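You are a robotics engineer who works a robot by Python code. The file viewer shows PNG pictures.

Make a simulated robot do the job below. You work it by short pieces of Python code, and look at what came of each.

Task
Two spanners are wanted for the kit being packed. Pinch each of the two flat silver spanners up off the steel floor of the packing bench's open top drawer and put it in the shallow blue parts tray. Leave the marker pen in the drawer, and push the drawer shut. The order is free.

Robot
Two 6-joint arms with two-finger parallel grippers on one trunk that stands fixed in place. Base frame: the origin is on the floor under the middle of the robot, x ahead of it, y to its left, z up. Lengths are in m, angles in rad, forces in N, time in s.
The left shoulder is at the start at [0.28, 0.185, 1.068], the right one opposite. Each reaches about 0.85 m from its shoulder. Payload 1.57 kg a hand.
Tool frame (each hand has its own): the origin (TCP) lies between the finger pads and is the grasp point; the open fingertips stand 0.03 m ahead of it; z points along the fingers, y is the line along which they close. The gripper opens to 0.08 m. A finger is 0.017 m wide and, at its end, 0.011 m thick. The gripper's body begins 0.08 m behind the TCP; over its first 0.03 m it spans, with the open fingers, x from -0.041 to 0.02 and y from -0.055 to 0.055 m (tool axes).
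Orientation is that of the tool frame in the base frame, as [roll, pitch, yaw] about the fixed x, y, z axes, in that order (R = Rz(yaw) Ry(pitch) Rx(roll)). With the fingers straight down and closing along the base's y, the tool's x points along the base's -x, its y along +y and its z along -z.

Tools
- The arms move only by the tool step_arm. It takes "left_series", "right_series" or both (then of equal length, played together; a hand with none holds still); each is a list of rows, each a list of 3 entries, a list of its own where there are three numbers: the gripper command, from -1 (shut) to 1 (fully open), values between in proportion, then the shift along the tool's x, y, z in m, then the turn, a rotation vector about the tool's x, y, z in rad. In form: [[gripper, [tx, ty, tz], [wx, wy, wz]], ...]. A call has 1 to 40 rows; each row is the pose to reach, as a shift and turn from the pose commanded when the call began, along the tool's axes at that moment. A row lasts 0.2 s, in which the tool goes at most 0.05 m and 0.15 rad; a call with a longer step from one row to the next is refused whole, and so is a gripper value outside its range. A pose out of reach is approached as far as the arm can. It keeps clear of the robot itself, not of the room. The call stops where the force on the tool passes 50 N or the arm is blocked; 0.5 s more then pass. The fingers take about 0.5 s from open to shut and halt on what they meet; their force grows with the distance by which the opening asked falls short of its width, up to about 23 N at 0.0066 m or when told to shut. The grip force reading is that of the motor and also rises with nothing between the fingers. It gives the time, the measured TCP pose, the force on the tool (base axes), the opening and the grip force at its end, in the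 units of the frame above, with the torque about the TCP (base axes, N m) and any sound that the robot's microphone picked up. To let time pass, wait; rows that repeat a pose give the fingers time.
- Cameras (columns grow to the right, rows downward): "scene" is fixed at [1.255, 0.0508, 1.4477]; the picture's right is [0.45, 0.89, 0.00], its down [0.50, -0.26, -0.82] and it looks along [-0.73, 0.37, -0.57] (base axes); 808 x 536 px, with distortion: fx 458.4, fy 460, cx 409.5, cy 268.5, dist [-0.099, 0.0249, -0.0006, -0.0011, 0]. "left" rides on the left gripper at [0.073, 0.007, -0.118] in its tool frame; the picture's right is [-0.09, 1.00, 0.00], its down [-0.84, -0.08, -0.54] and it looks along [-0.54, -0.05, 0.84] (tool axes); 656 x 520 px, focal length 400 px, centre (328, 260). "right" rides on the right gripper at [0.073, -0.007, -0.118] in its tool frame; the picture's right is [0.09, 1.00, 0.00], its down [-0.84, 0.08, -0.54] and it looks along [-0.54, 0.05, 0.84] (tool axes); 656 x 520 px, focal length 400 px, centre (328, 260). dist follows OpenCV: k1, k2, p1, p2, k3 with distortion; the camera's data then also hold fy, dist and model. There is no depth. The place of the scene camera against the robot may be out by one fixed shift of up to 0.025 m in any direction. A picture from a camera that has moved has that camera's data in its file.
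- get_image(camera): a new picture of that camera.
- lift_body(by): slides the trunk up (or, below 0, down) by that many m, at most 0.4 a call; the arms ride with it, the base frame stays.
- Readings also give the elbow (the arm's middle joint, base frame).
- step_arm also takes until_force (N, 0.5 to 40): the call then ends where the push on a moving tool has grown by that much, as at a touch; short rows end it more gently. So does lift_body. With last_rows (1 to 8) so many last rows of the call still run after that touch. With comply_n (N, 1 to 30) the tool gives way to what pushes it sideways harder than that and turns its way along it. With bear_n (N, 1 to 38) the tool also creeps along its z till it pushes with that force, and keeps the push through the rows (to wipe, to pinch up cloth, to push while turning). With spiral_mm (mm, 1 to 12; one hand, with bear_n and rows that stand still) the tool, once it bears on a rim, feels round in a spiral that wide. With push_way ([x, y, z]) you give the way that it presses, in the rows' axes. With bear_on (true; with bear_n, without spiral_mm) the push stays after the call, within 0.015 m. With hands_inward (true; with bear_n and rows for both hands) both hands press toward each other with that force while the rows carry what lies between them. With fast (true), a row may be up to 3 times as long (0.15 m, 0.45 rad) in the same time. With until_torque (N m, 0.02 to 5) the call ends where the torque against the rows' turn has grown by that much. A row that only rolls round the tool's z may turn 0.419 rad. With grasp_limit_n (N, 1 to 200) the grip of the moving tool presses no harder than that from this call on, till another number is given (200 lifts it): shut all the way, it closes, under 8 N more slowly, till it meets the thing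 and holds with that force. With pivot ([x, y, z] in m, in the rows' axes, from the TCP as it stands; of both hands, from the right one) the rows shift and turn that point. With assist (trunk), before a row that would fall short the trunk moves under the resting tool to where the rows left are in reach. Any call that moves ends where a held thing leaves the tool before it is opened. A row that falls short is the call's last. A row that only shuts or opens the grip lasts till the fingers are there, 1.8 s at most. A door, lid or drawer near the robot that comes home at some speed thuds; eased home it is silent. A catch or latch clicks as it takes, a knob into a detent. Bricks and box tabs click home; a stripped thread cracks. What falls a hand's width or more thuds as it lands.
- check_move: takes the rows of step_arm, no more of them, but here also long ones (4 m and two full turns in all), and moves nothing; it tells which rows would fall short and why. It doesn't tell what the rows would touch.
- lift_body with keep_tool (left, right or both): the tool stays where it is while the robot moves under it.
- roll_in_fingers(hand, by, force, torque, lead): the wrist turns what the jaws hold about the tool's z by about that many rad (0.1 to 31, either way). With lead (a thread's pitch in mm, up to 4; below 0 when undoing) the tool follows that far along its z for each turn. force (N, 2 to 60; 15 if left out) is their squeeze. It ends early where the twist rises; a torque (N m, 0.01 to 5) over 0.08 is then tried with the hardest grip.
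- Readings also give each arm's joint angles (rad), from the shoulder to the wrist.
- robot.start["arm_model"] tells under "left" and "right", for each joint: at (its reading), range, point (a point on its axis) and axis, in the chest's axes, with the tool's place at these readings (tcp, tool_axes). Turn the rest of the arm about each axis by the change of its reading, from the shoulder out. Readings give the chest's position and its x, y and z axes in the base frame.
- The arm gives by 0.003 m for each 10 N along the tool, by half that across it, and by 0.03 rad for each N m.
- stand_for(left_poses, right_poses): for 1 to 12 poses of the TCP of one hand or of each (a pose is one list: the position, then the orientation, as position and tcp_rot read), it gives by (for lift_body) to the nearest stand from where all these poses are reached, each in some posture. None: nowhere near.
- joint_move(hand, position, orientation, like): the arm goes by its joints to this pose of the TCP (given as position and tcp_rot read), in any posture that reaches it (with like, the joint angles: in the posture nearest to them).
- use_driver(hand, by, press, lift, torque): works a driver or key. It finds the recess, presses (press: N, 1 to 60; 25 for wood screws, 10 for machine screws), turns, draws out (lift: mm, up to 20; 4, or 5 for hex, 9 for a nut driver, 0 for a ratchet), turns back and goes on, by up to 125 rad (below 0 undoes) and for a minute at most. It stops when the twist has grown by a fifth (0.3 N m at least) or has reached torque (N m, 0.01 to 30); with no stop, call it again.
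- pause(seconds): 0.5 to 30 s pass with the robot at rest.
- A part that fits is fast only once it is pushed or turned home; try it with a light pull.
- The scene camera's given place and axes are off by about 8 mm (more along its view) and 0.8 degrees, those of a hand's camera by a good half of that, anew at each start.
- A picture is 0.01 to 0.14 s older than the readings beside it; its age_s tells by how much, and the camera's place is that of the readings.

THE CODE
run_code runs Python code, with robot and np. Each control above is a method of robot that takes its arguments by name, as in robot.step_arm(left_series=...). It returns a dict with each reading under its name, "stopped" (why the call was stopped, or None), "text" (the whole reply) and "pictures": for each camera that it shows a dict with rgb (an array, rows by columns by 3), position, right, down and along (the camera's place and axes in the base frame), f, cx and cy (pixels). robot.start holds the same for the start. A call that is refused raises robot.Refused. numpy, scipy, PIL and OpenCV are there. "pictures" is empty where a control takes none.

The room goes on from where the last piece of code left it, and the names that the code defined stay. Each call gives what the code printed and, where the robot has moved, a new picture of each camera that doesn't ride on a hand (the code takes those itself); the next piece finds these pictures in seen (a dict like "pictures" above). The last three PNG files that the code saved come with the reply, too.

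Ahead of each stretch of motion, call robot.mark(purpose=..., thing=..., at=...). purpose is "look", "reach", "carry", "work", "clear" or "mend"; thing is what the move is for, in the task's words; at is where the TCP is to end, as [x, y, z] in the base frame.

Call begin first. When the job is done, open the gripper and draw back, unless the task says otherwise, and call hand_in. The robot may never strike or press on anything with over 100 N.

Request:
begin()

```text
The code runs in /workdir/runs/start0.
clock: 0.0
left_position: [0.4067, 0.4526, 1.1281]
left_tcp_rot: [3.141, 0.001, 3.141]
left_ft_force: [0.2, 0.5, 0.4]
left_wrist_torque: [-0.02, 0.0, -0.02]
left_grip_width: 0.0802
left_grasp_force: 0.1
left_joint angles: [1.126, -0.087, 0.0, 1.936, 0.0, 1.293, -1.126]
left_elbow: [0.2833, 0.192, 1.3979]
right_position: [0.5181, 0.0761, 1.2353]
right_tcp_rot: [-3.141, 0.002, 3.141]
right_ft_force: [0.1, -0.5, 0.1]
right_wrist_torque: [-0.02, 0.02, 0.0]
right_grip_width: 0.0801
right_grasp_force: 0.0
right_joint angles: [-0.831, 0.101, 0.0, 1.351, 0.0, 1.689, 0.831]
right_elbow: [0.3263, -0.134, 1.3898]
trunk travel left (down, up): [-0.663, 0.327]
chest position: [0.28, -0.0005, 1.0681]
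chest axes: [[1.0, 0.0, -0.0001], [0.0, 1.0, -0.0001], [0.0001, 0.0001, 1.0]]
at 0 s; pictures: scene
```

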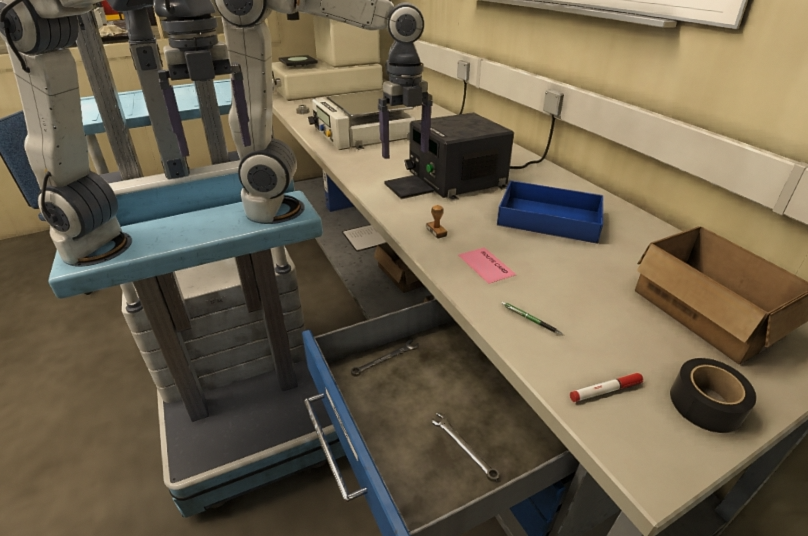

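```python
from PIL import Image
import cv2, json
print({k:(v if k not in('pictures','text') else None) for k,v in robot.start.items()})
P={}
for c in ['scene','left','right']:
    r=robot.get_image(camera=c)
    P[c]=r['pictures'][c]
    print(c,{k:v for k,v in P[c].items() if k!='rgb'})
im=Image.fromarray(P['scene']['rgb']); im.resize((1616,1072),Image.LANCZOS).save('scene.png')
Image.fromarray(P['left']['rgb']).save('left.png');Image.fromarray(P['right']['rgb']).save('right.png')
```

```text
{'stopped': None, 'text': None, 'clock': 0.0, 'left_position': [0.4067, 0.4526, 1.1281], 'left_tcp_rot': [3.141, 0.001, 3.141], 'left_ft_force': [0.2, 0.5, 0.4], 'left_wrist_torque': [-0.02, 0.0, -0.02], 'left_grip_width': 0.0802, 'left_grasp_force': 0.1, 'left_joint angles': [1.126, -0.087, 0.0, 1.936, 0.0, 1.293, -1.126], 'left_elbow': [0.2833, 0.192, 1.3979], 'right_position': [0.5181, 0.0761, 1.2353], 'right_tcp_rot': [-3.141, 0.002, 3.141], 'right_ft_force': [0.1, -0.5, 0.1], 'right_wrist_torque': [-0.02, 0.02, 0.0], 'right_grip_width': 0.0801, 'right_grasp_force': 0.0, 'right_joint angles': [-0.831, 0.101, 0.0, 1.351, 0.0, 1.689, 0.831], 'right_elbow': [0.3263, -0.134, 1.3898], 'trunk travel left (down, up)': [-0.663, 0.327], 'chest position': [0.28, -0.0005, 1.0681], 'chest axes': [[1.0, 0.0, -0.0001], [0.0, 1.0, -0.0001], [0.0001, 0.0001, 1.0]], 'pictures': None, 'arm_model': {'left': {'at': [1.12626, -0.08762, 0.0, 1.93627, -0.00017, 1.29294, -1.12609], 'range': [[-1.95477, 1.95477], [-0.31416, 2.70526], [0.0, 0.0], [0.03491, 2.56563], [-2.86234, 2.86234], [-2.00713, 2.00713], [-3.00197, 3.00197]], 'point': [[-0.0001, 0.185, -0.0999], [-0.0001, 0.1849, 0.0001], [-0.0038, 0.1772, 0.0983], [0.0028, 0.1909, 0.3306], [0.0455, 0.2806, 0.3391], [0.1275, 0.4527, 0.2848], [0.1275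, 0.4527, 0.2148]], 'axis': [[-0.0001, -0.0001, 1.0], [-0.9028, 0.4301, 0.0], [0.0, 0.0, 0.0], [-0.9028, 0.4301, 0.0], [-0.4136, -0.8681, 0.2743], [-0.9028, 0.4301, 0.0001], [0.0001, 0.0, 1.0]], 'slides': [False, False, False, False, False, False, False], 'tcp': [0.1274, 0.4527, 0.0598], 'tool_axes': [[-1.0, 0.0, 0.0001], [0.0, 1.0, 0.0], [-0.0001, 0.0, -1.0]]}, 'right': {'at': [-0.83165, 0.10193, 0.0, 1.35071, -0.00017, 1.68896, 0.83147], 'range': [[-1.95477, 1.95477], [-0.31416, 2.70526], [0.0, 0.0], [0.03491, 2.56563], [-2.86234, 2.86234], [-2.00713, 2.00713], [-3.00197, 3.00197]], 'point': [[-0.0001, -0.185, -0.0999], [-0.0001, -0.1851, 0.0001], [0.0067, -0.1776, 0.0982], [0.0462, -0.1343, 0.3234], [0.1058, -0.0689, 0.3696], [0.2383, 0.0765, 0.393], [0.2383, 0.0765, 0.323]], 'axis': [[0.0001, 0.0001, -1.0], [-0.739, 0.6737, 0.0], [0.0, 0.0, 0.0], [-0.739, 0.6737, 0.0], [0.669, 0.7339, 0.118], [-0.739, 0.6737, -0.0001], [0.0002, 0.0001, -1.0]], 'slides': [False, False, False, False, False, False, False], 'tcp': [0.2384, 0.0765, 0.168], 'tool_axes': [[-1.0, -0.0001, -0.0002], [-0.0001, 1.0, 0.0001], [0.0002, 0.0001, -1.0]]}}}
scene {'position': array([1.255 , 0.0508, 1.4477]), 'right': array([0.4528, 0.8916, 0.    ]), 'down': array([ 0.5047, -0.2563, -0.8243]), 'along': array([-0.735 ,  0.3733, -0.5661]), 'f': 458.4, 'cx': 409.5, 'cy': 268.5, 'fy': 460.0, 'dist': array([-0.099 ,  0.0249, -0.0006, -0.0011,  0.    ]), 'model': 'radial', 'age_s': 0.138}
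left {'position': array([0.3343, 0.4613, 1.2461]), 'right': array([ 9.220e-02,  9.958e-01, -4.000e-04]), 'down': array([ 0.8374, -0.0773,  0.541 ]), 'along': array([ 0.5387, -0.0502, -0.841 ]), 'f': 400.2, 'cx': 328.0, 'cy': 260.0, 'age_s': 0.135}
right {'position': array([0.445 , 0.0705, 1.3549]), 'right': array([-9.200e-02,  9.957e-01, -3.000e-04]), 'down': array([0.8362, 0.0774, 0.5429]), 'along': array([ 0.5406,  0.0496, -0.8398]), 'f': 400.2, 'cx': 328.0, 'cy': 260.0, 'age_s': 0.131}
at 0 s; pictures: scene.png, left.png, right.png
```

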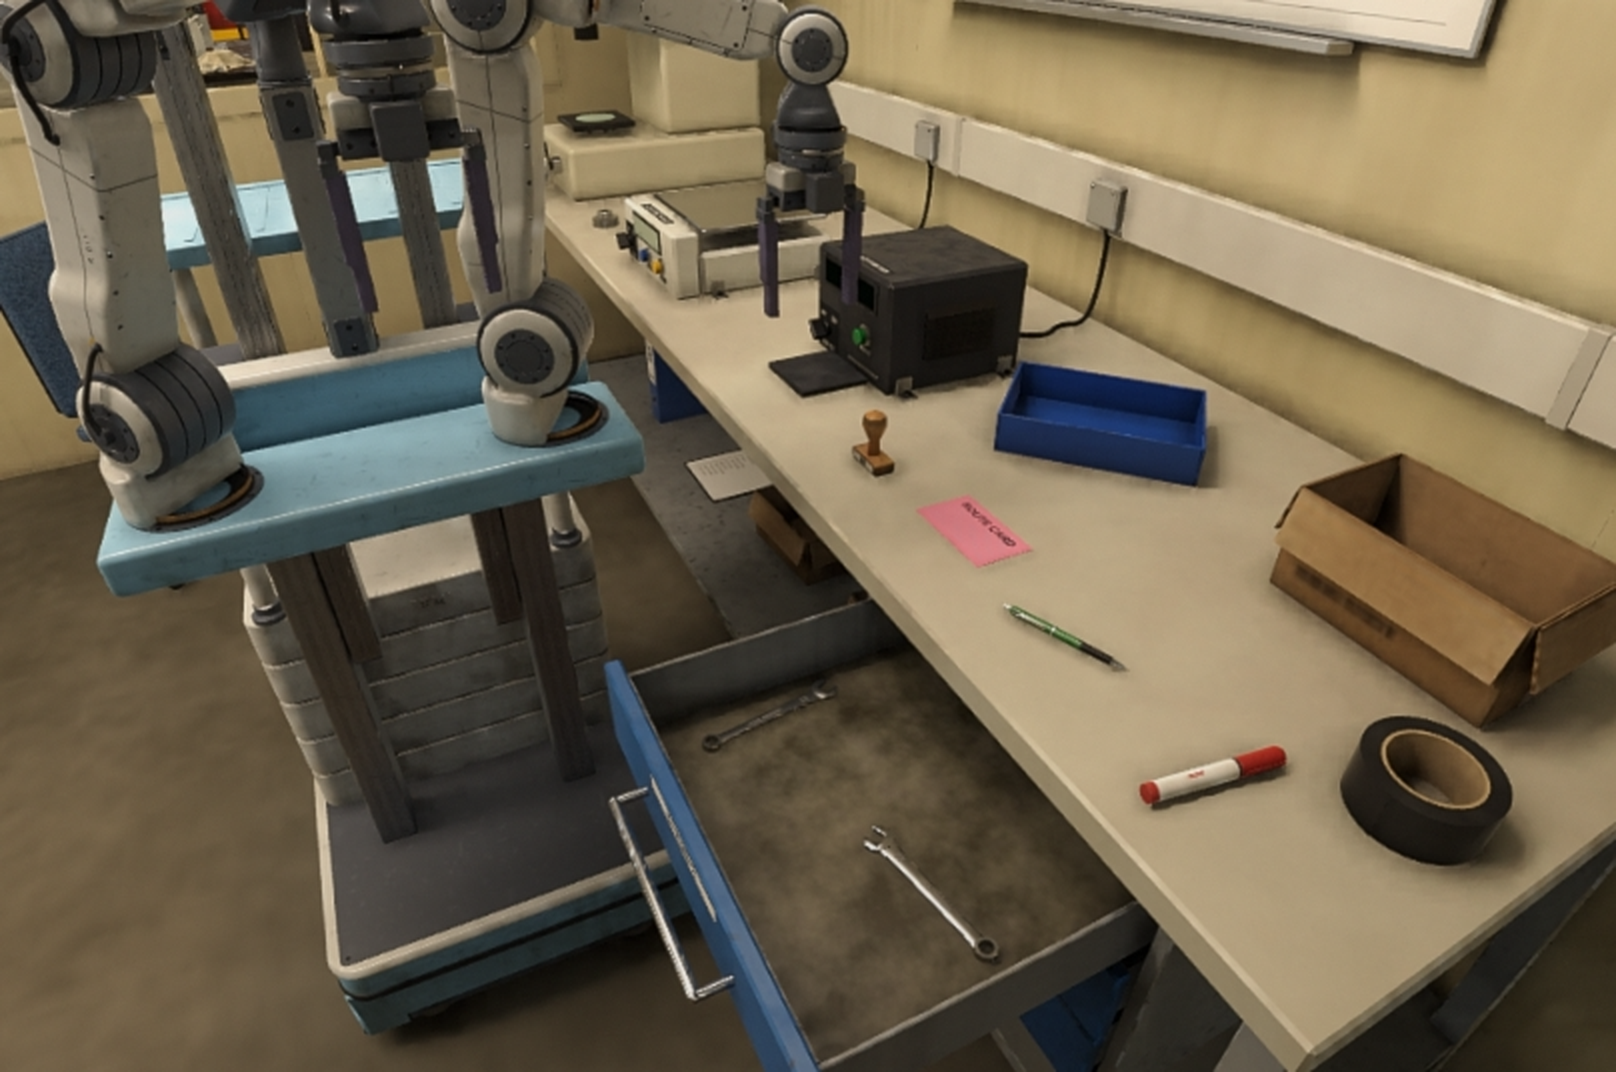

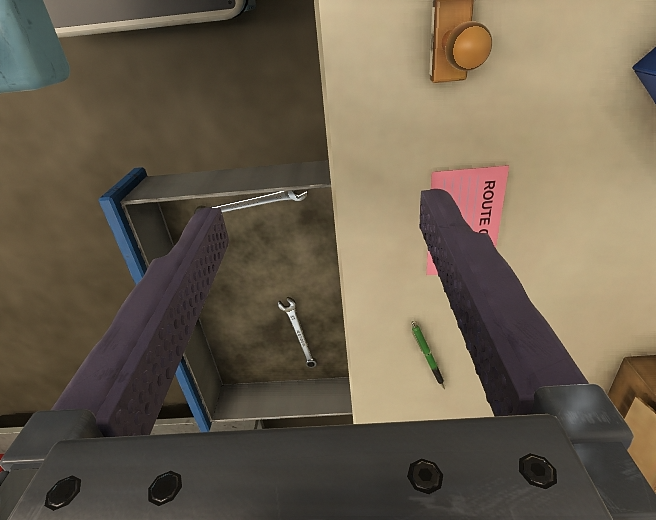

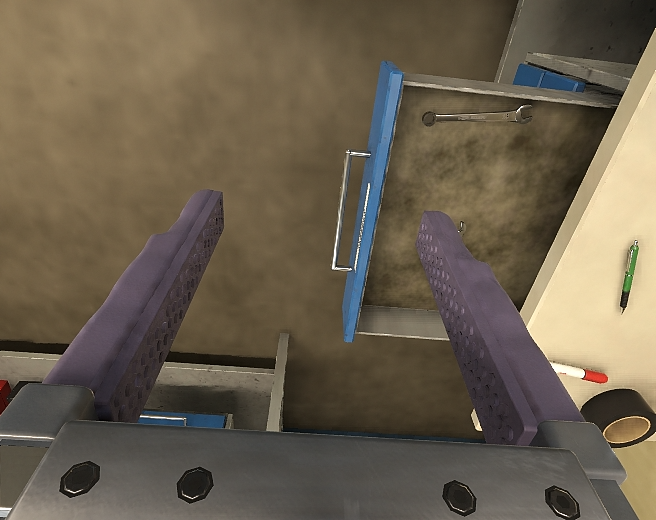

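```python
def crop(p,box,s,name):
    im=Image.fromarray(p['rgb']).crop(box); im=im.resize((im.width*s,im.height*s),Image.BICUBIC)
    a=np.array(im)
    step=20 if s>=4 else 50
    for x in range((box[0]//step+1)*step,box[2],step):
        X=int((x-box[0]+.5)*s); cv2.line(a,(X,0),(X,8),(255,255,0),1); cv2.putText(a,str(x),(X-12,20),0,0.4,(255,255,0),1)
    for y in range((box[1]//step+1)*step,box[3],step):
        Y=int((y-box[1]+.5)*s); cv2.line(a,(0,Y),(8,Y),(255,255,0),1); cv2.putText(a,str(y),(10,Y+4),0,0.4,(255,255,0),1)
    Image.fromarray(a).save(name)
crop(P['scene'],(290,290,600,536),5,'a.png')
crop(P['left'],(90,150,370,440),4,'b.png')
crop(P['right'],(320,40,656,360),4,'c.png')
```

```text
at 0 s; pictures: a.png, b.png, c.png
```

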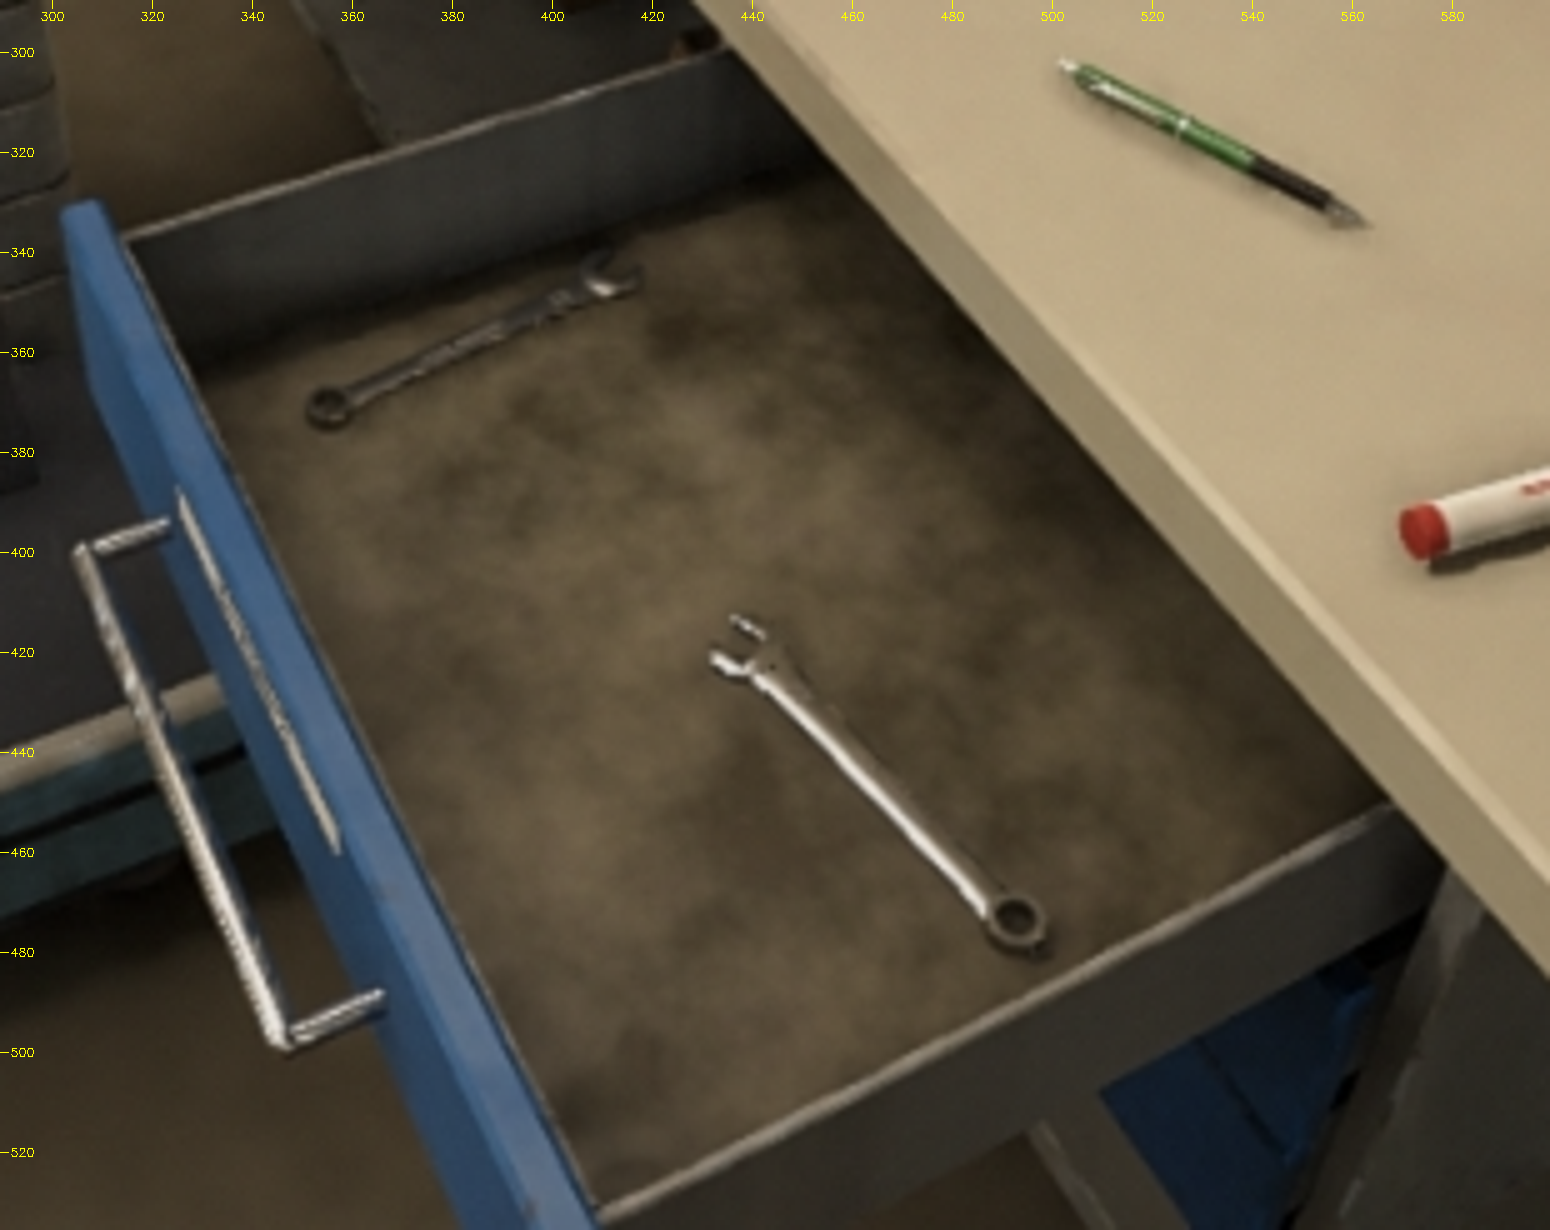

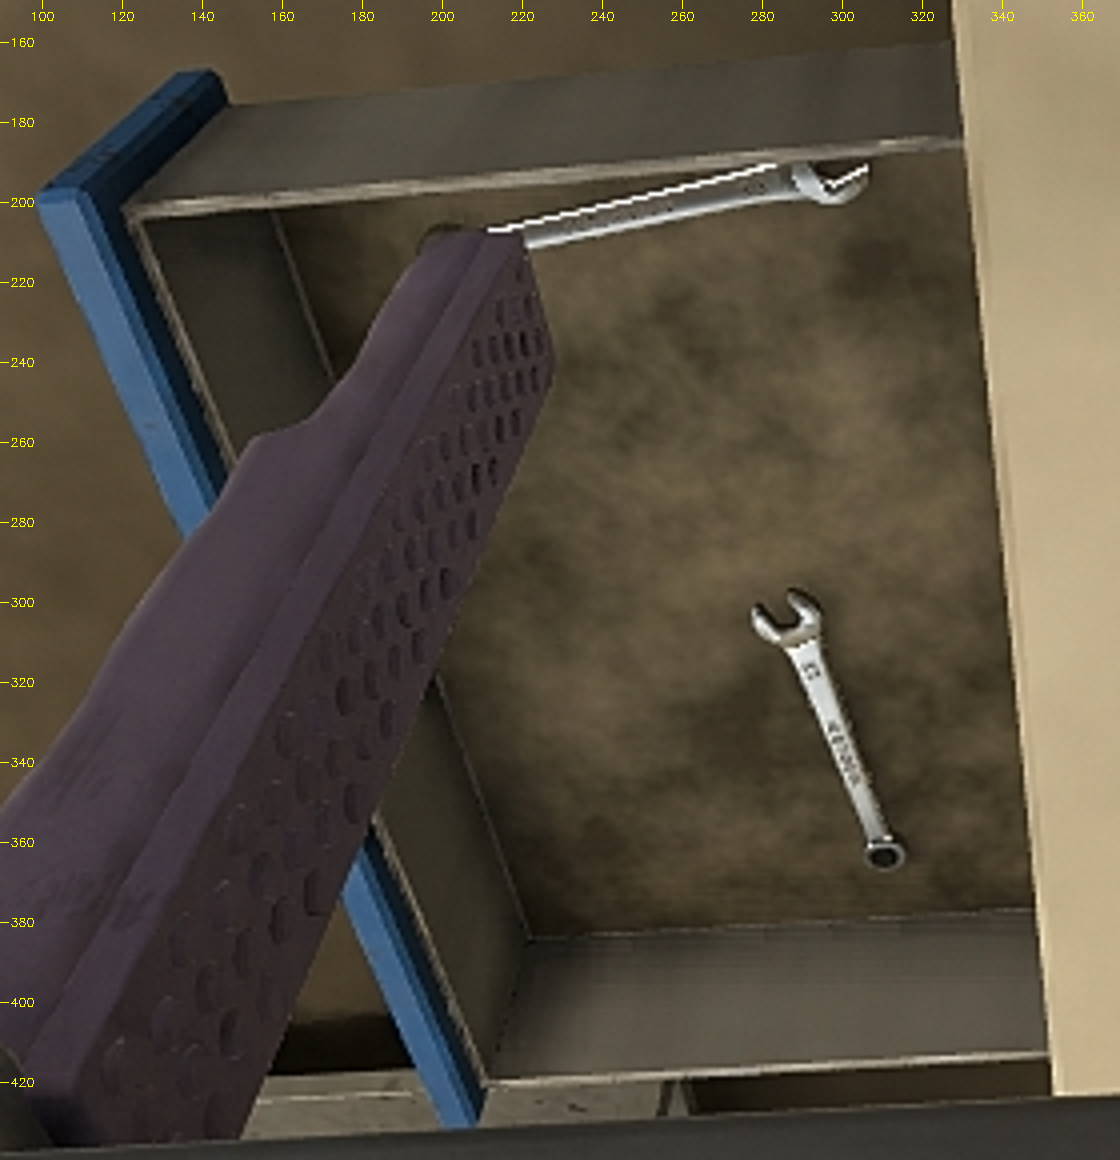

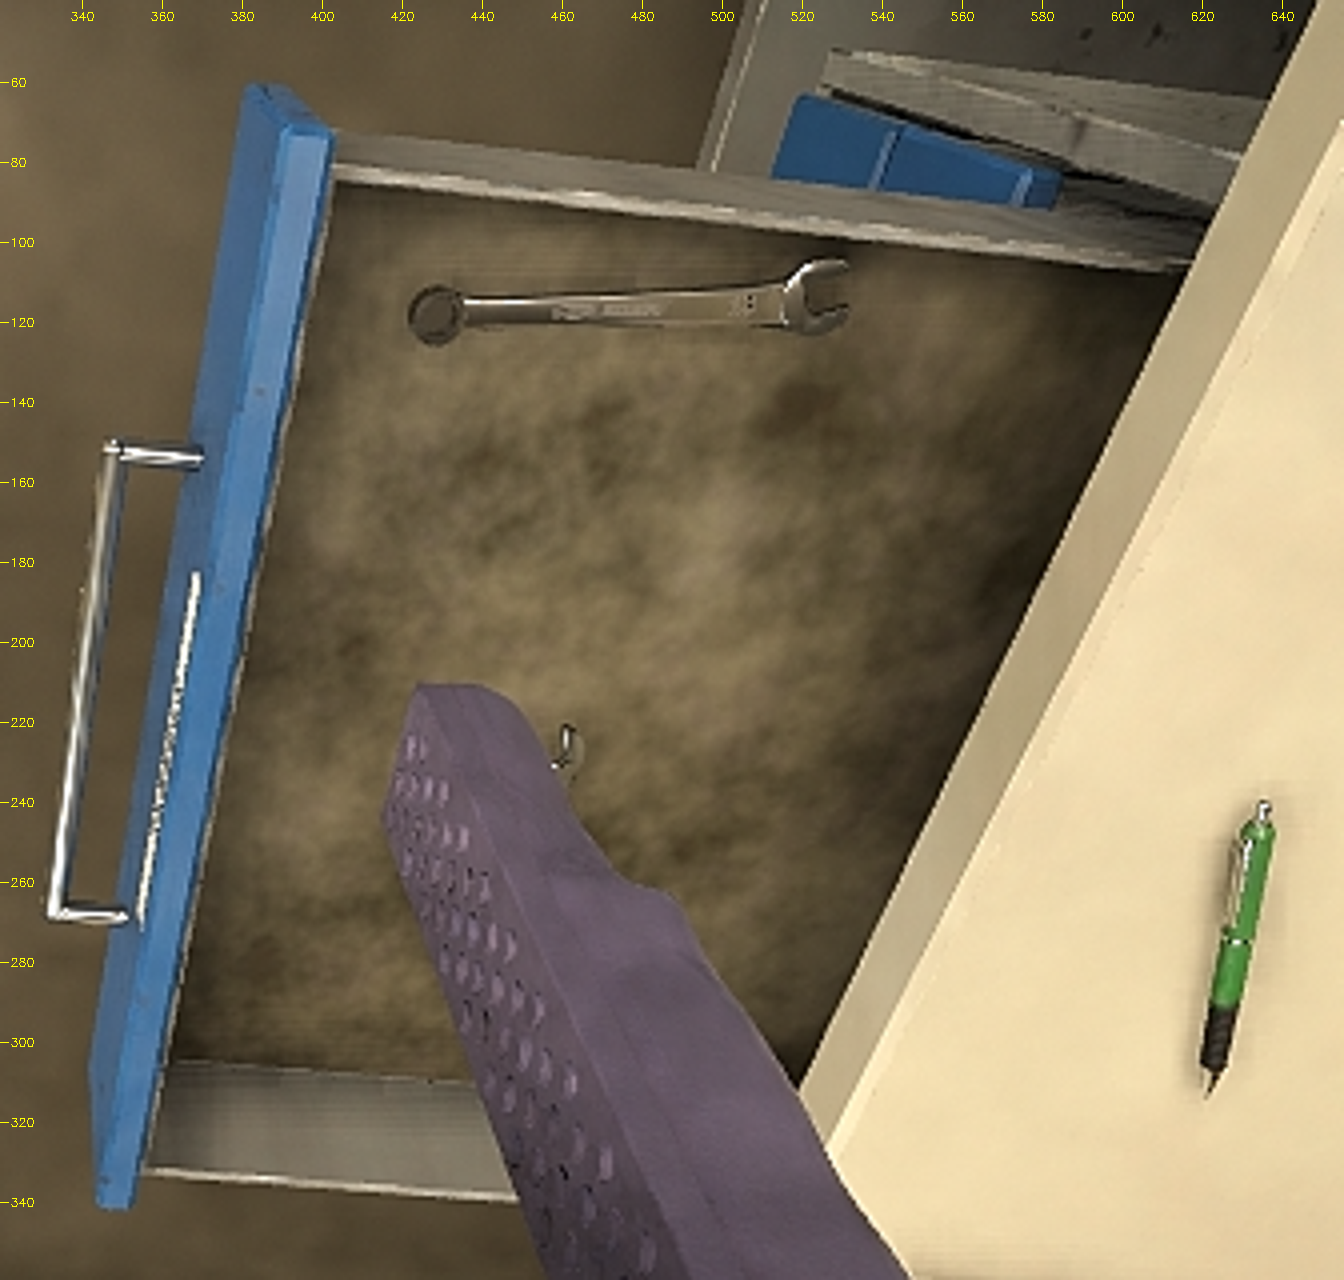

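```python
def ray(p,u,v):
    if 'dist' in p:
        K=np.array([[p['f'],0,p['cx']],[0,p['fy'],p['cy']],[0,0,1.]])
        x,y=cv2.undistortPoints(np.array([[[u,v]]],float),K,np.array(p['dist']))[0,0]
    else: x,y=(u-p['cx'])/p['f'],(v-p['cy'])/p['f']
    d=x*np.array(p['right'])+y*np.array(p['down'])+np.array(p['along'])
    return np.array(p['position']),d/np.linalg.norm(d)
def proj(p,X):
    d=np.array(X)-p['position']; x,y=d@p['right']/(d@p['along']),d@p['down']/(d@p['along'])
    if 'dist' in p:
        k1,k2,p1,p2,k3=p['dist']; r2=x*x+y*y; g=1+k1*r2+k2*r2*r2
        x,y=x*g+2*p1*x*y+p2*(r2+2*x*x),y*g+p1*(r2+2*y*y)+2*p2*x*y
    return np.array([p['cx']+p['f']*x,p['cy']+p.get('fy',p['f'])*y])
def tri(obs):
    A=np.zeros((3,3));b=np.zeros(3)
    for p,u,v in obs:
        o,d=ray(p,u,v);M=np.eye(3)-np.outer(d,d);A+=M;b+=M@o
    X=np.linalg.solve(A,b)
    return X,[np.round(proj(p,X)-[u,v],1) for p,u,v in obs]
def onz(p,u,v,z):
    o,d=ray(p,u,v);return o+d*(z-o[2])/d[2]
np.set_printoptions(precision=4,suppress=True)
S,L,R=P['scene'],P['left'],P['right']
s=lambda x,y:(S,290+x/5-.5,290+y/5-.5)
l=lambda x,y:(L,90+x/4-.5,150+y/4-.5)
r_=lambda x,y:(R,320+x/4-.5,40+y/4-.5)
pts={'A ring':[s(328,405),r_(436,315),l(445,246)],
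'A jaw':[s(604,277),r_(805,298),l(828,183)],
'B ring':[s(1016,918),l(885,855)],
'B jaw':[s(750,653),l(790,626)],
'near top corner':[s(128,240),l(130,212),r_(335,172)],
'far top corner':[s(600,1215),l(487,1086),r_(148,1170)],
'far floor corner':[l(530,938),r_(176,1060)],
'pen top':[s(1062,66),(L,413,321),r_(1264,803)],
'pen tip':[s(1368,224),(L,444,388),r_(1208,1096)],
'handle near':[s(82,551),r_(113,450)],
'handle far':[s(282,1043),r_(57,912)],
'front top near':[s(80,208),l(60,195),r_(310,133)],
'marker cap':[(S,641,378),(R,606,378)],
}
for k,o in pts.items(): print(k,*tri(o))
crop(S,(480,160,680,260),6,'a.png');crop(S,(550,345,700,425),8,'b.png');crop(R,(530,340,656,420),8,'c.png')
```

```text
A ring [0.5826 0.2495 0.7016] [array([-4.1,  1.6]), array([ 4.5, -1.2]), array([2.5, 2.3])]
A jaw [0.5668 0.3944 0.7006] [array([-3.1,  1.9]), array([4.7, 1.3]), array([ 0.8, -0.1])]
B ring [0.9203 0.379  0.7022] [array([-3.4,  0.8]), array([3. , 1.2])]
B jaw [0.776  0.3536 0.6999] [array([-3. ,  0.4]), array([3.2, 1.1])]
near top corner [0.5252 0.1853 0.7797] [array([-5.,  1.]), array([3.9, 1.6]), array([ 5.3, -0.2])]
far top corner [0.9778 0.1823 0.7762] [array([-5.9,  2.8]), array([1.2, 1.2]), array([ 3.6, -0.1])]
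far floor corner [0.9605 0.1905 0.7063] [array([0.7, 1.9]), array([-0.6, -1.9])]
pen top [0.6904 0.5418 0.8577] [array([-3.3,  2.9]), array([3. , 2.7]), array([4.2, 0.1])]
pen tip [0.8232 0.5883 0.8587] [array([-3. ,  3.3]), array([1.9, 2.5]), array([4. , 0.3])]
handle near [0.6408 0.1274 0.7342] [array([-3.8,  1.5]), array([4.9, 0.7])]
handle far [0.8632 0.127  0.7307] [array([-4.2,  1.9]), array([3.8, 0.6])]
front top near [0.5123 0.1721 0.7926] [array([-4. ,  1.1]), array([2.7, 1.6]), array([ 5.1, -0.6])]
marker cap [0.9726 0.6322 0.8629] [array([-2.2,  2.7]), array([3.6, 1.9])]
at 0 s; pictures: a.png, b.png, c.png
```

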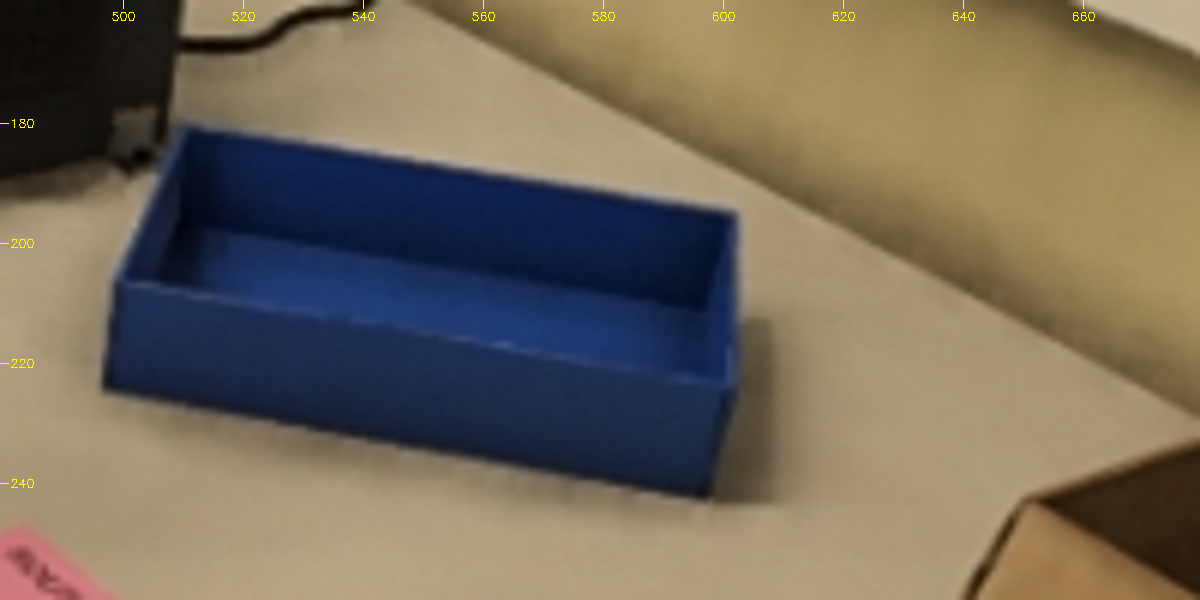

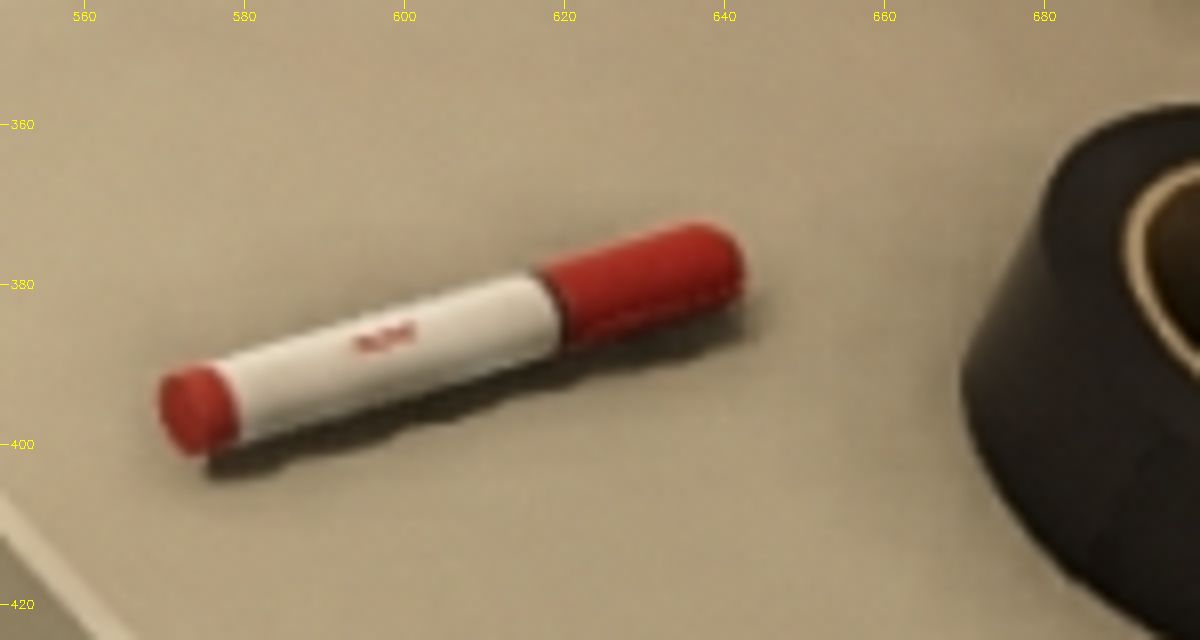

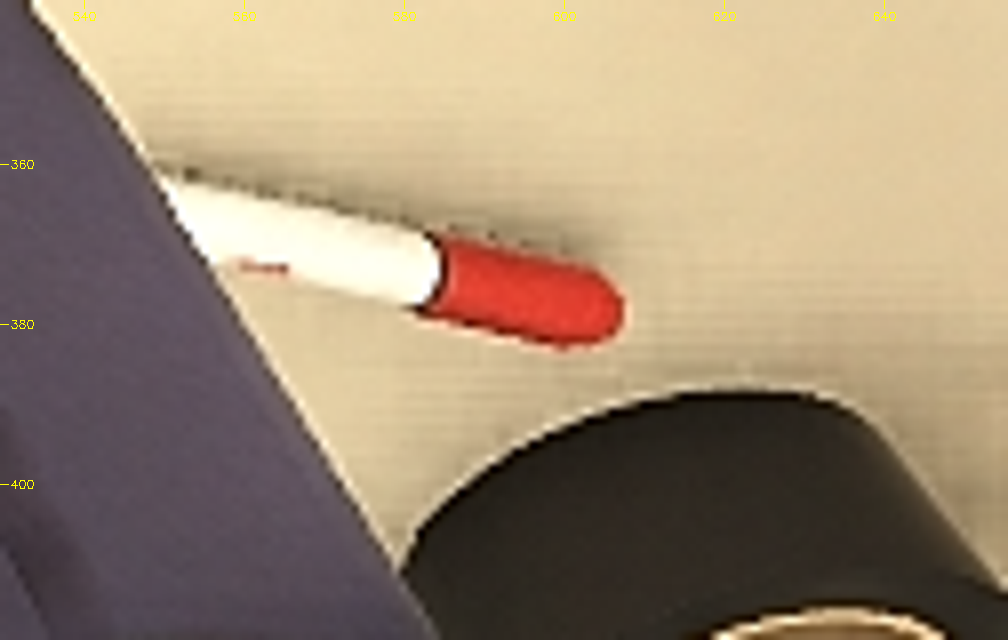

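```python
crop(S,(140,50,280,200),8,'a.png');crop(S,(360,70,520,290),6,'b.png');crop(L,(400,0,656,400),3,'c.png')
for T in ([0.4067,0.4526,1.1281],[0.5181,0.0761,1.2353]):
    for sg in(-1,1): print(proj(S,np.array(T)+[0,sg*.0455,-.03]))
for p,T in ((L,[0.4067,0.4526,1.1281]),(R,[0.5181,0.0761,1.2353])):
    for sg in(-1,1): print([proj(p,np.array(T)+[dx,sg*.04,-.03]) for dx in(-.0085,.0085)])
```

```text
[377.7439 157.6525]
[416.2429 150.7225]
[176.1566 157.3438]
[236.9582 146.7605]
[array([222.4661, 203.4594]), array([231.8139, 239.9122])]
[array([422.4265, 186.2848]), array([421.0001, 224.5617])]
[array([226.8472, 184.7675]), array([228.6545, 222.7369])]
[array([425.1028, 201.8206]), array([416.2759, 238.003 ])]
at 0 s; pictures: a.png, b.png, c.png
```

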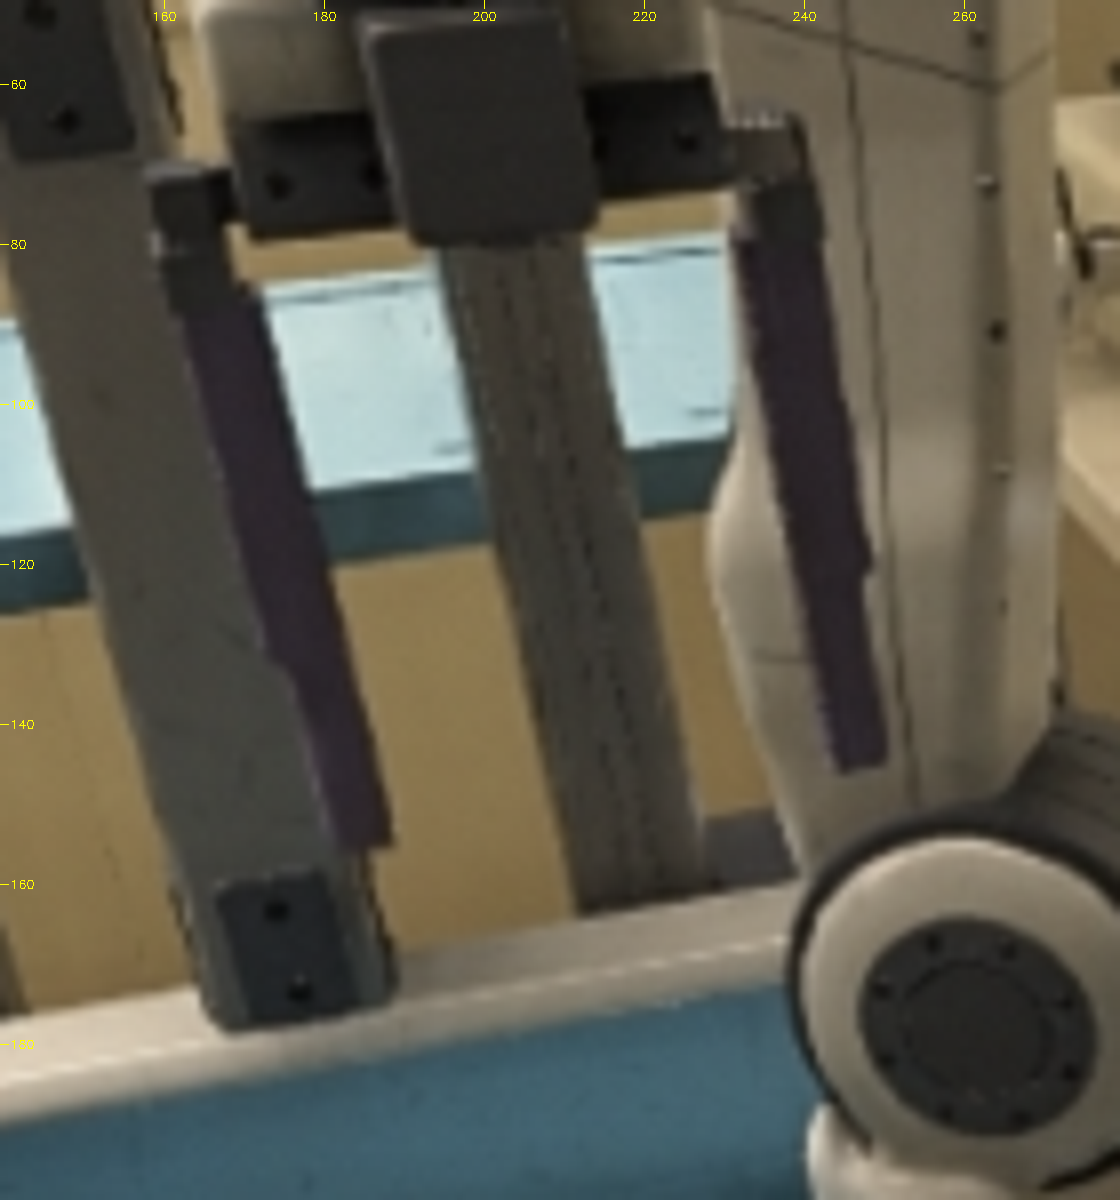

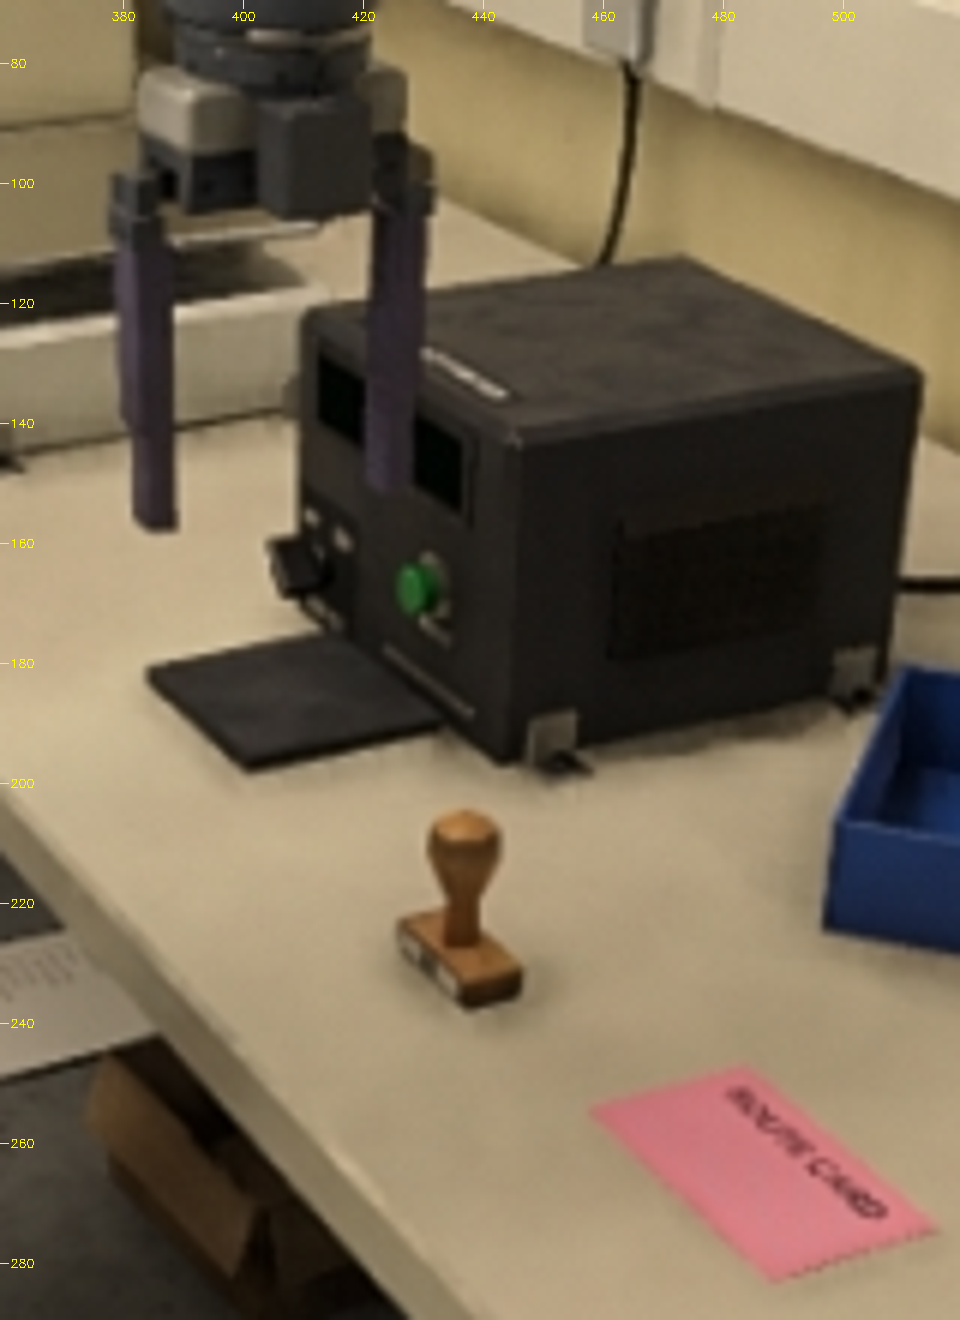

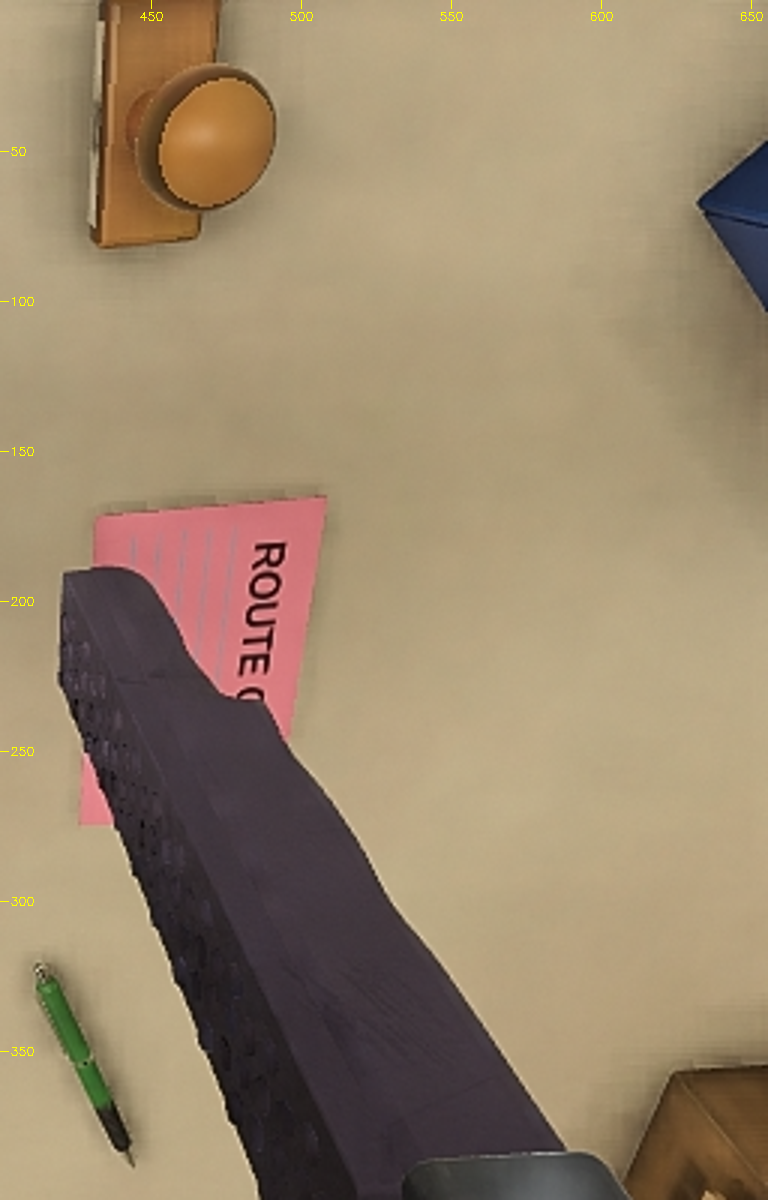

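```python
from scipy.spatial.transform import Rotation as Rot
from scipy.optimize import least_squares
S['n']='scene';L['n']='left';R['n']='right'
def corr(p,c):
    M=np.array([p['right'],p['down'],p['along']]).T
    U,_,Vt=np.linalg.svd(M);M=U@Vt
    q=dict(p);q['position']=np.array(p['position'])+M@c[:3]
    M2=M@Rot.from_rotvec(c[3:]).as_matrix();q['right'],q['down'],q['along']=M2.T
    return q
s6=lambda x,y:(S,360+x/6-.5,70+y/6-.5)
l3=lambda x,y:(L,400+x/3-.5,y/3-.5)
pts.update({'card1':[s6(590,1110),l3(95,517)],'card2':[s6(748,1065),l3(327,495)],'card3':[s6(776,1282),l3(79,825)],'trayc':[s6(824,928),l3(698,204)]})
pts['pen top'][1]=l3(39,966);pts['pen tip'][1]=l3(134,1166)
pts['A ring']=pts['A ring'][:2]
pts['marker cap']=[(S,550+735/8-.5,345+260/8-.5),(R,530+620/8-.5,340+315/8-.5)]
known=[((0.4067,0.4526-.0455,1.0981),s6(156,527)),((0.4067,0.4526+.0455,1.0981),s6(390,487)),
((0.5181,0.0761-.0455,1.2053),(S,140+364/8-.5,50+846/8-.5)),((0.5181,0.0761+.0455,1.2053),(S,140+860/8-.5,50+765/8-.5))]
def fk(T,sg,dx): return np.array(T)+[dx,sg*.04,-.03]
TL=[0.4067,0.4526,1.1281];TR=[0.5181,0.0761,1.2353]
def tipk(p,hand,sg,dx):
    # tip in the nominal camera frame
    return None
known+=[(fk(TL,-1,-.0085),(L,220,207.5)),(fk(TL,-1,.0085),(L,228.3,244)),(fk(TL,1,-.0085),(L,420.5,190.5)),(fk(TL,1,.0085),(L,418.8,226.8)),
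(fk(TR,-1,-.0085),(R,223,192)),(fk(TR,-1,.0085),(R,224,228)),(fk(TR,1,-.0085),(R,423.8,210.5)),(fk(TR,1,.0085),(R,415,244.5))]
idx={'scene':0,'left':1,'right':2}
def bundle(pts,known):
    names=list(pts)
    x0=np.concatenate([np.zeros(18)]+[tri(pts[k])[0] for k in names])
    def f(x):
        C=x[:18].reshape(3,6);X=x[18:].reshape(-1,3)
        r=[C[0,:3]/.012,C[0,3:]/.01,C[1:,:3].ravel()/.003,C[1:,3:].ravel()/.006]
        cache={}
        def g(p):
            if id(p) not in cache: cache[id(p)]=corr(p,C[idx[p['n']]])
            return cache[id(p)]
        for k,Xi in zip(names,X):
            for p,u,v in pts[k]: r.append((proj(g(p),Xi)-[u,v])/.8)
        for Xi,(p,u,v) in known: r.append((proj(g(p),Xi)-[u,v])/(1 if p['n']=='scene' else 3))
        return np.concatenate(r)
    o=least_squares(f,x0,loss='soft_l1')
    C=o.x[:18].reshape(3,6);print(C,o.cost)
    return C,dict(zip(names,o.x[18:].reshape(-1,3)))
C,X=bundle(pts,known)
cc=lambda p:corr(p,C[idx[p['n']]])
for k in X: print(k,X[k],[np.round(proj(cc(p),X[k])-[u,v],1) for p,u,v in pts[k]])
```

```text
[[-0.0119  0.0016  0.003   0.0011 -0.0037 -0.0049]
 [ 0.0013 -0.0014 -0.0008 -0.0011 -0.0028  0.0004]
 [-0.0002 -0.0023  0.      0.0035  0.0082 -0.0017]] 14.66308694527219
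A ring [0.5788 0.2459 0.7043] [array([ 0.1, -0. ]), array([-0., -0.])]
A jaw [0.5613 0.3906 0.7033] [array([0.8, 0.1]), array([0.4, 1.8]), array([-2.1, -2. ])]
B ring [0.9147 0.3732 0.7035] [array([-0.1,  0. ]), array([0.2, 0.1])]
B jaw [0.7714 0.3475 0.7007] [array([ 0.2, -0. ]), array([-0.2, -0.1])]
near top corner [0.5212 0.1814 0.78  ] [array([-0.7, -0.2]), array([ 0.3, -0. ]), array([-0. ,  0.1])]
far top corner [0.9717 0.1808 0.7772] [array([-0.2, -0. ]), array([ 0.2, -0.3]), array([-0. ,  0.5])]
far floor corner [0.9443 0.1948 0.7181] [array([0.3, 1.2]), array([-0.2, -1.8])]
pen top [0.6823 0.5364 0.8614] [array([0. , 0.3]), array([-0.1,  0.2]), array([ 0.2, -0.2])]
pen tip [0.8135 0.5836 0.8618] [array([0.1, 0.4]), array([-0.4,  0.2]), array([ 0.6, -0.3])]
handle near [0.6352 0.1234 0.7338] [array([ 0.2, -0.1]), array([-0.1, -0. ])]
handle far [0.8567 0.1241 0.7297] [array([ 0.4, -0.1]), array([-0.5, -0.1])]
front top near [0.5088 0.1687 0.7921] [array([0.7, 0.1]), array([-0.2,  0. ]), array([-0.1, -0.1])]
marker cap [0.9606 0.6288 0.8652] [array([ 0., -0.]), array([-0., -0.])]
card1 [0.485  0.5514 0.8605] [array([-0.2,  0.1]), array([0.1, 0. ])]
card2 [0.4845 0.6274 0.8604] [array([-0.,  0.]), array([0., 0.])]
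card3 [0.6118 0.5513 0.8596] [array([-0.6,  0.2]), array([0.3, 0.1])]
trayc [0.4055 0.7213 0.8611] [array([-0.1,  0.1]), array([0., 0.])]
at 0 s; pictures: none, as the robot has not moved
```

```python
Sc,Lc,Rc=cc(S),cc(L),cc(R)
t=lambda x,y:(480+x/6-.5,160+y/6-.5)
print('bottoms',onz(Sc,*t(104,388),.86),onz(Sc,*t(711,497),.86))
for z in(.90,.905,.91,.915):
    print(z,[onz(Sc,*t(*q),z) for q in((116,281),(734,384),(738,212),(184,126))])
m=lambda x,y:(550+x/8-.5,345+y/8-.5)
print('marker',onz(Sc,*m(185,413),.868),onz(Sc,*m(735,260),.868))
print('edge',onz(Lc,316,10,.86),onz(Lc,353,420,.86))
print('visible floor limit',onz(Rc,617,107,.70),onz(Rc,520,308,.70))
print('box',[onz(Sc,*q,.86) for q in((635,290),(742,363))],[onz(Sc,*q,.96) for q in((651,243),(700,227),(767,312))])
print('tape',onz(Sc,718,384,.91),'stamp',tri([(Sc,437,209),(Lc,470,46)])[0],'psu',[onz(Sc,*q,.86) for q in((444,197),(507,183))])
print('A',[onz(Rc,*r_(*q)[1:],.703) for q in((436,315),(470,310),(780,305),(850,290),(408,316))])
print('B',[onz(Lc,*l(*q)[1:],.703) for q in((885,855),(877,832),(800,648),(772,598),(890,871))])
for h in('left','right'):
  for nm,p,yaw in(('A',[.57,.32,.73],np.pi/2),('A',[.57,.32,.73],-np.pi/2),('B',[.84,.36,.73],np.pi),('M',[.955,.565,.89],np.pi/2),('T',[.42,.84,.9],np.pi*1.3)):
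    print(h,nm,robot.stand_for(**{h+'_poses':[p+[np.pi,0,yaw]]})['text'])
```

```text
bottoms [0.4037 0.7231 0.86  ] [0.5931 0.9001 0.86  ]
0.9 [array([0.3841, 0.7385, 0.9   ]), array([0.5749, 0.9197, 0.9   ]), array([0.4528, 1.0501, 0.9   ]), array([0.2604, 0.8694, 0.9   ])]
0.905 [array([0.392 , 0.7321, 0.905 ]), array([0.5811, 0.9116, 0.905 ]), array([0.4601, 1.0409, 0.905 ]), array([0.2695, 0.8618, 0.905 ])]
0.91 [array([0.4   , 0.7257, 0.91  ]), array([0.5873, 0.9035, 0.91  ]), array([0.4674, 1.0316, 0.91  ]), array([0.2786, 0.8541, 0.91  ])]
0.915 [array([0.4079, 0.7193, 0.915 ]), array([0.5935, 0.8955, 0.915 ]), array([0.4747, 1.0223, 0.915 ]), array([0.2876, 0.8465, 0.915 ])]
marker [0.937  0.4918 0.868 ] [0.962  0.6259 0.868 ]
edge [0.3373 0.4515 0.86  ] [0.8771 0.4492 0.86  ]
visible floor limit [0.5345 0.5371 0.7   ] [0.9417 0.5298 0.7   ]
box [array([0.7768, 0.8247, 0.86  ]), array([1.0256, 0.8294, 0.86  ])] [array([0.758 , 0.8559, 0.96  ]), array([0.7614, 1.022 , 0.96  ]), array([1.0124, 0.8551, 0.96  ])]
tape [1.053  0.6821 0.91  ] stamp [0.3682 0.5593 0.925 ] psu [array([0.2003, 0.6799, 0.86  ]), array([0.1993, 0.9092, 0.86  ])]
A [array([0.5791, 0.2464, 0.703 ]), array([0.5759, 0.2593, 0.703 ]), array([0.5623, 0.3803, 0.703 ]), array([0.5541, 0.4057, 0.703 ]), array([0.5805, 0.2355, 0.703 ])]
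B [array([0.9151, 0.3728, 0.703 ]), array([0.8991, 0.3709, 0.703 ]), array([0.7824, 0.3508, 0.703 ]), array([0.7536, 0.3429, 0.703 ]), array([0.9264, 0.374 , 0.703 ])]
left A by: 0.0
left A by: 0.0
left B by: -0.1
left M by: None
left T by: None
right A by: -0.1
right A by: -0.1
right B by: None
right M by: None
right T by: None
at 0 s; pictures: scene
```

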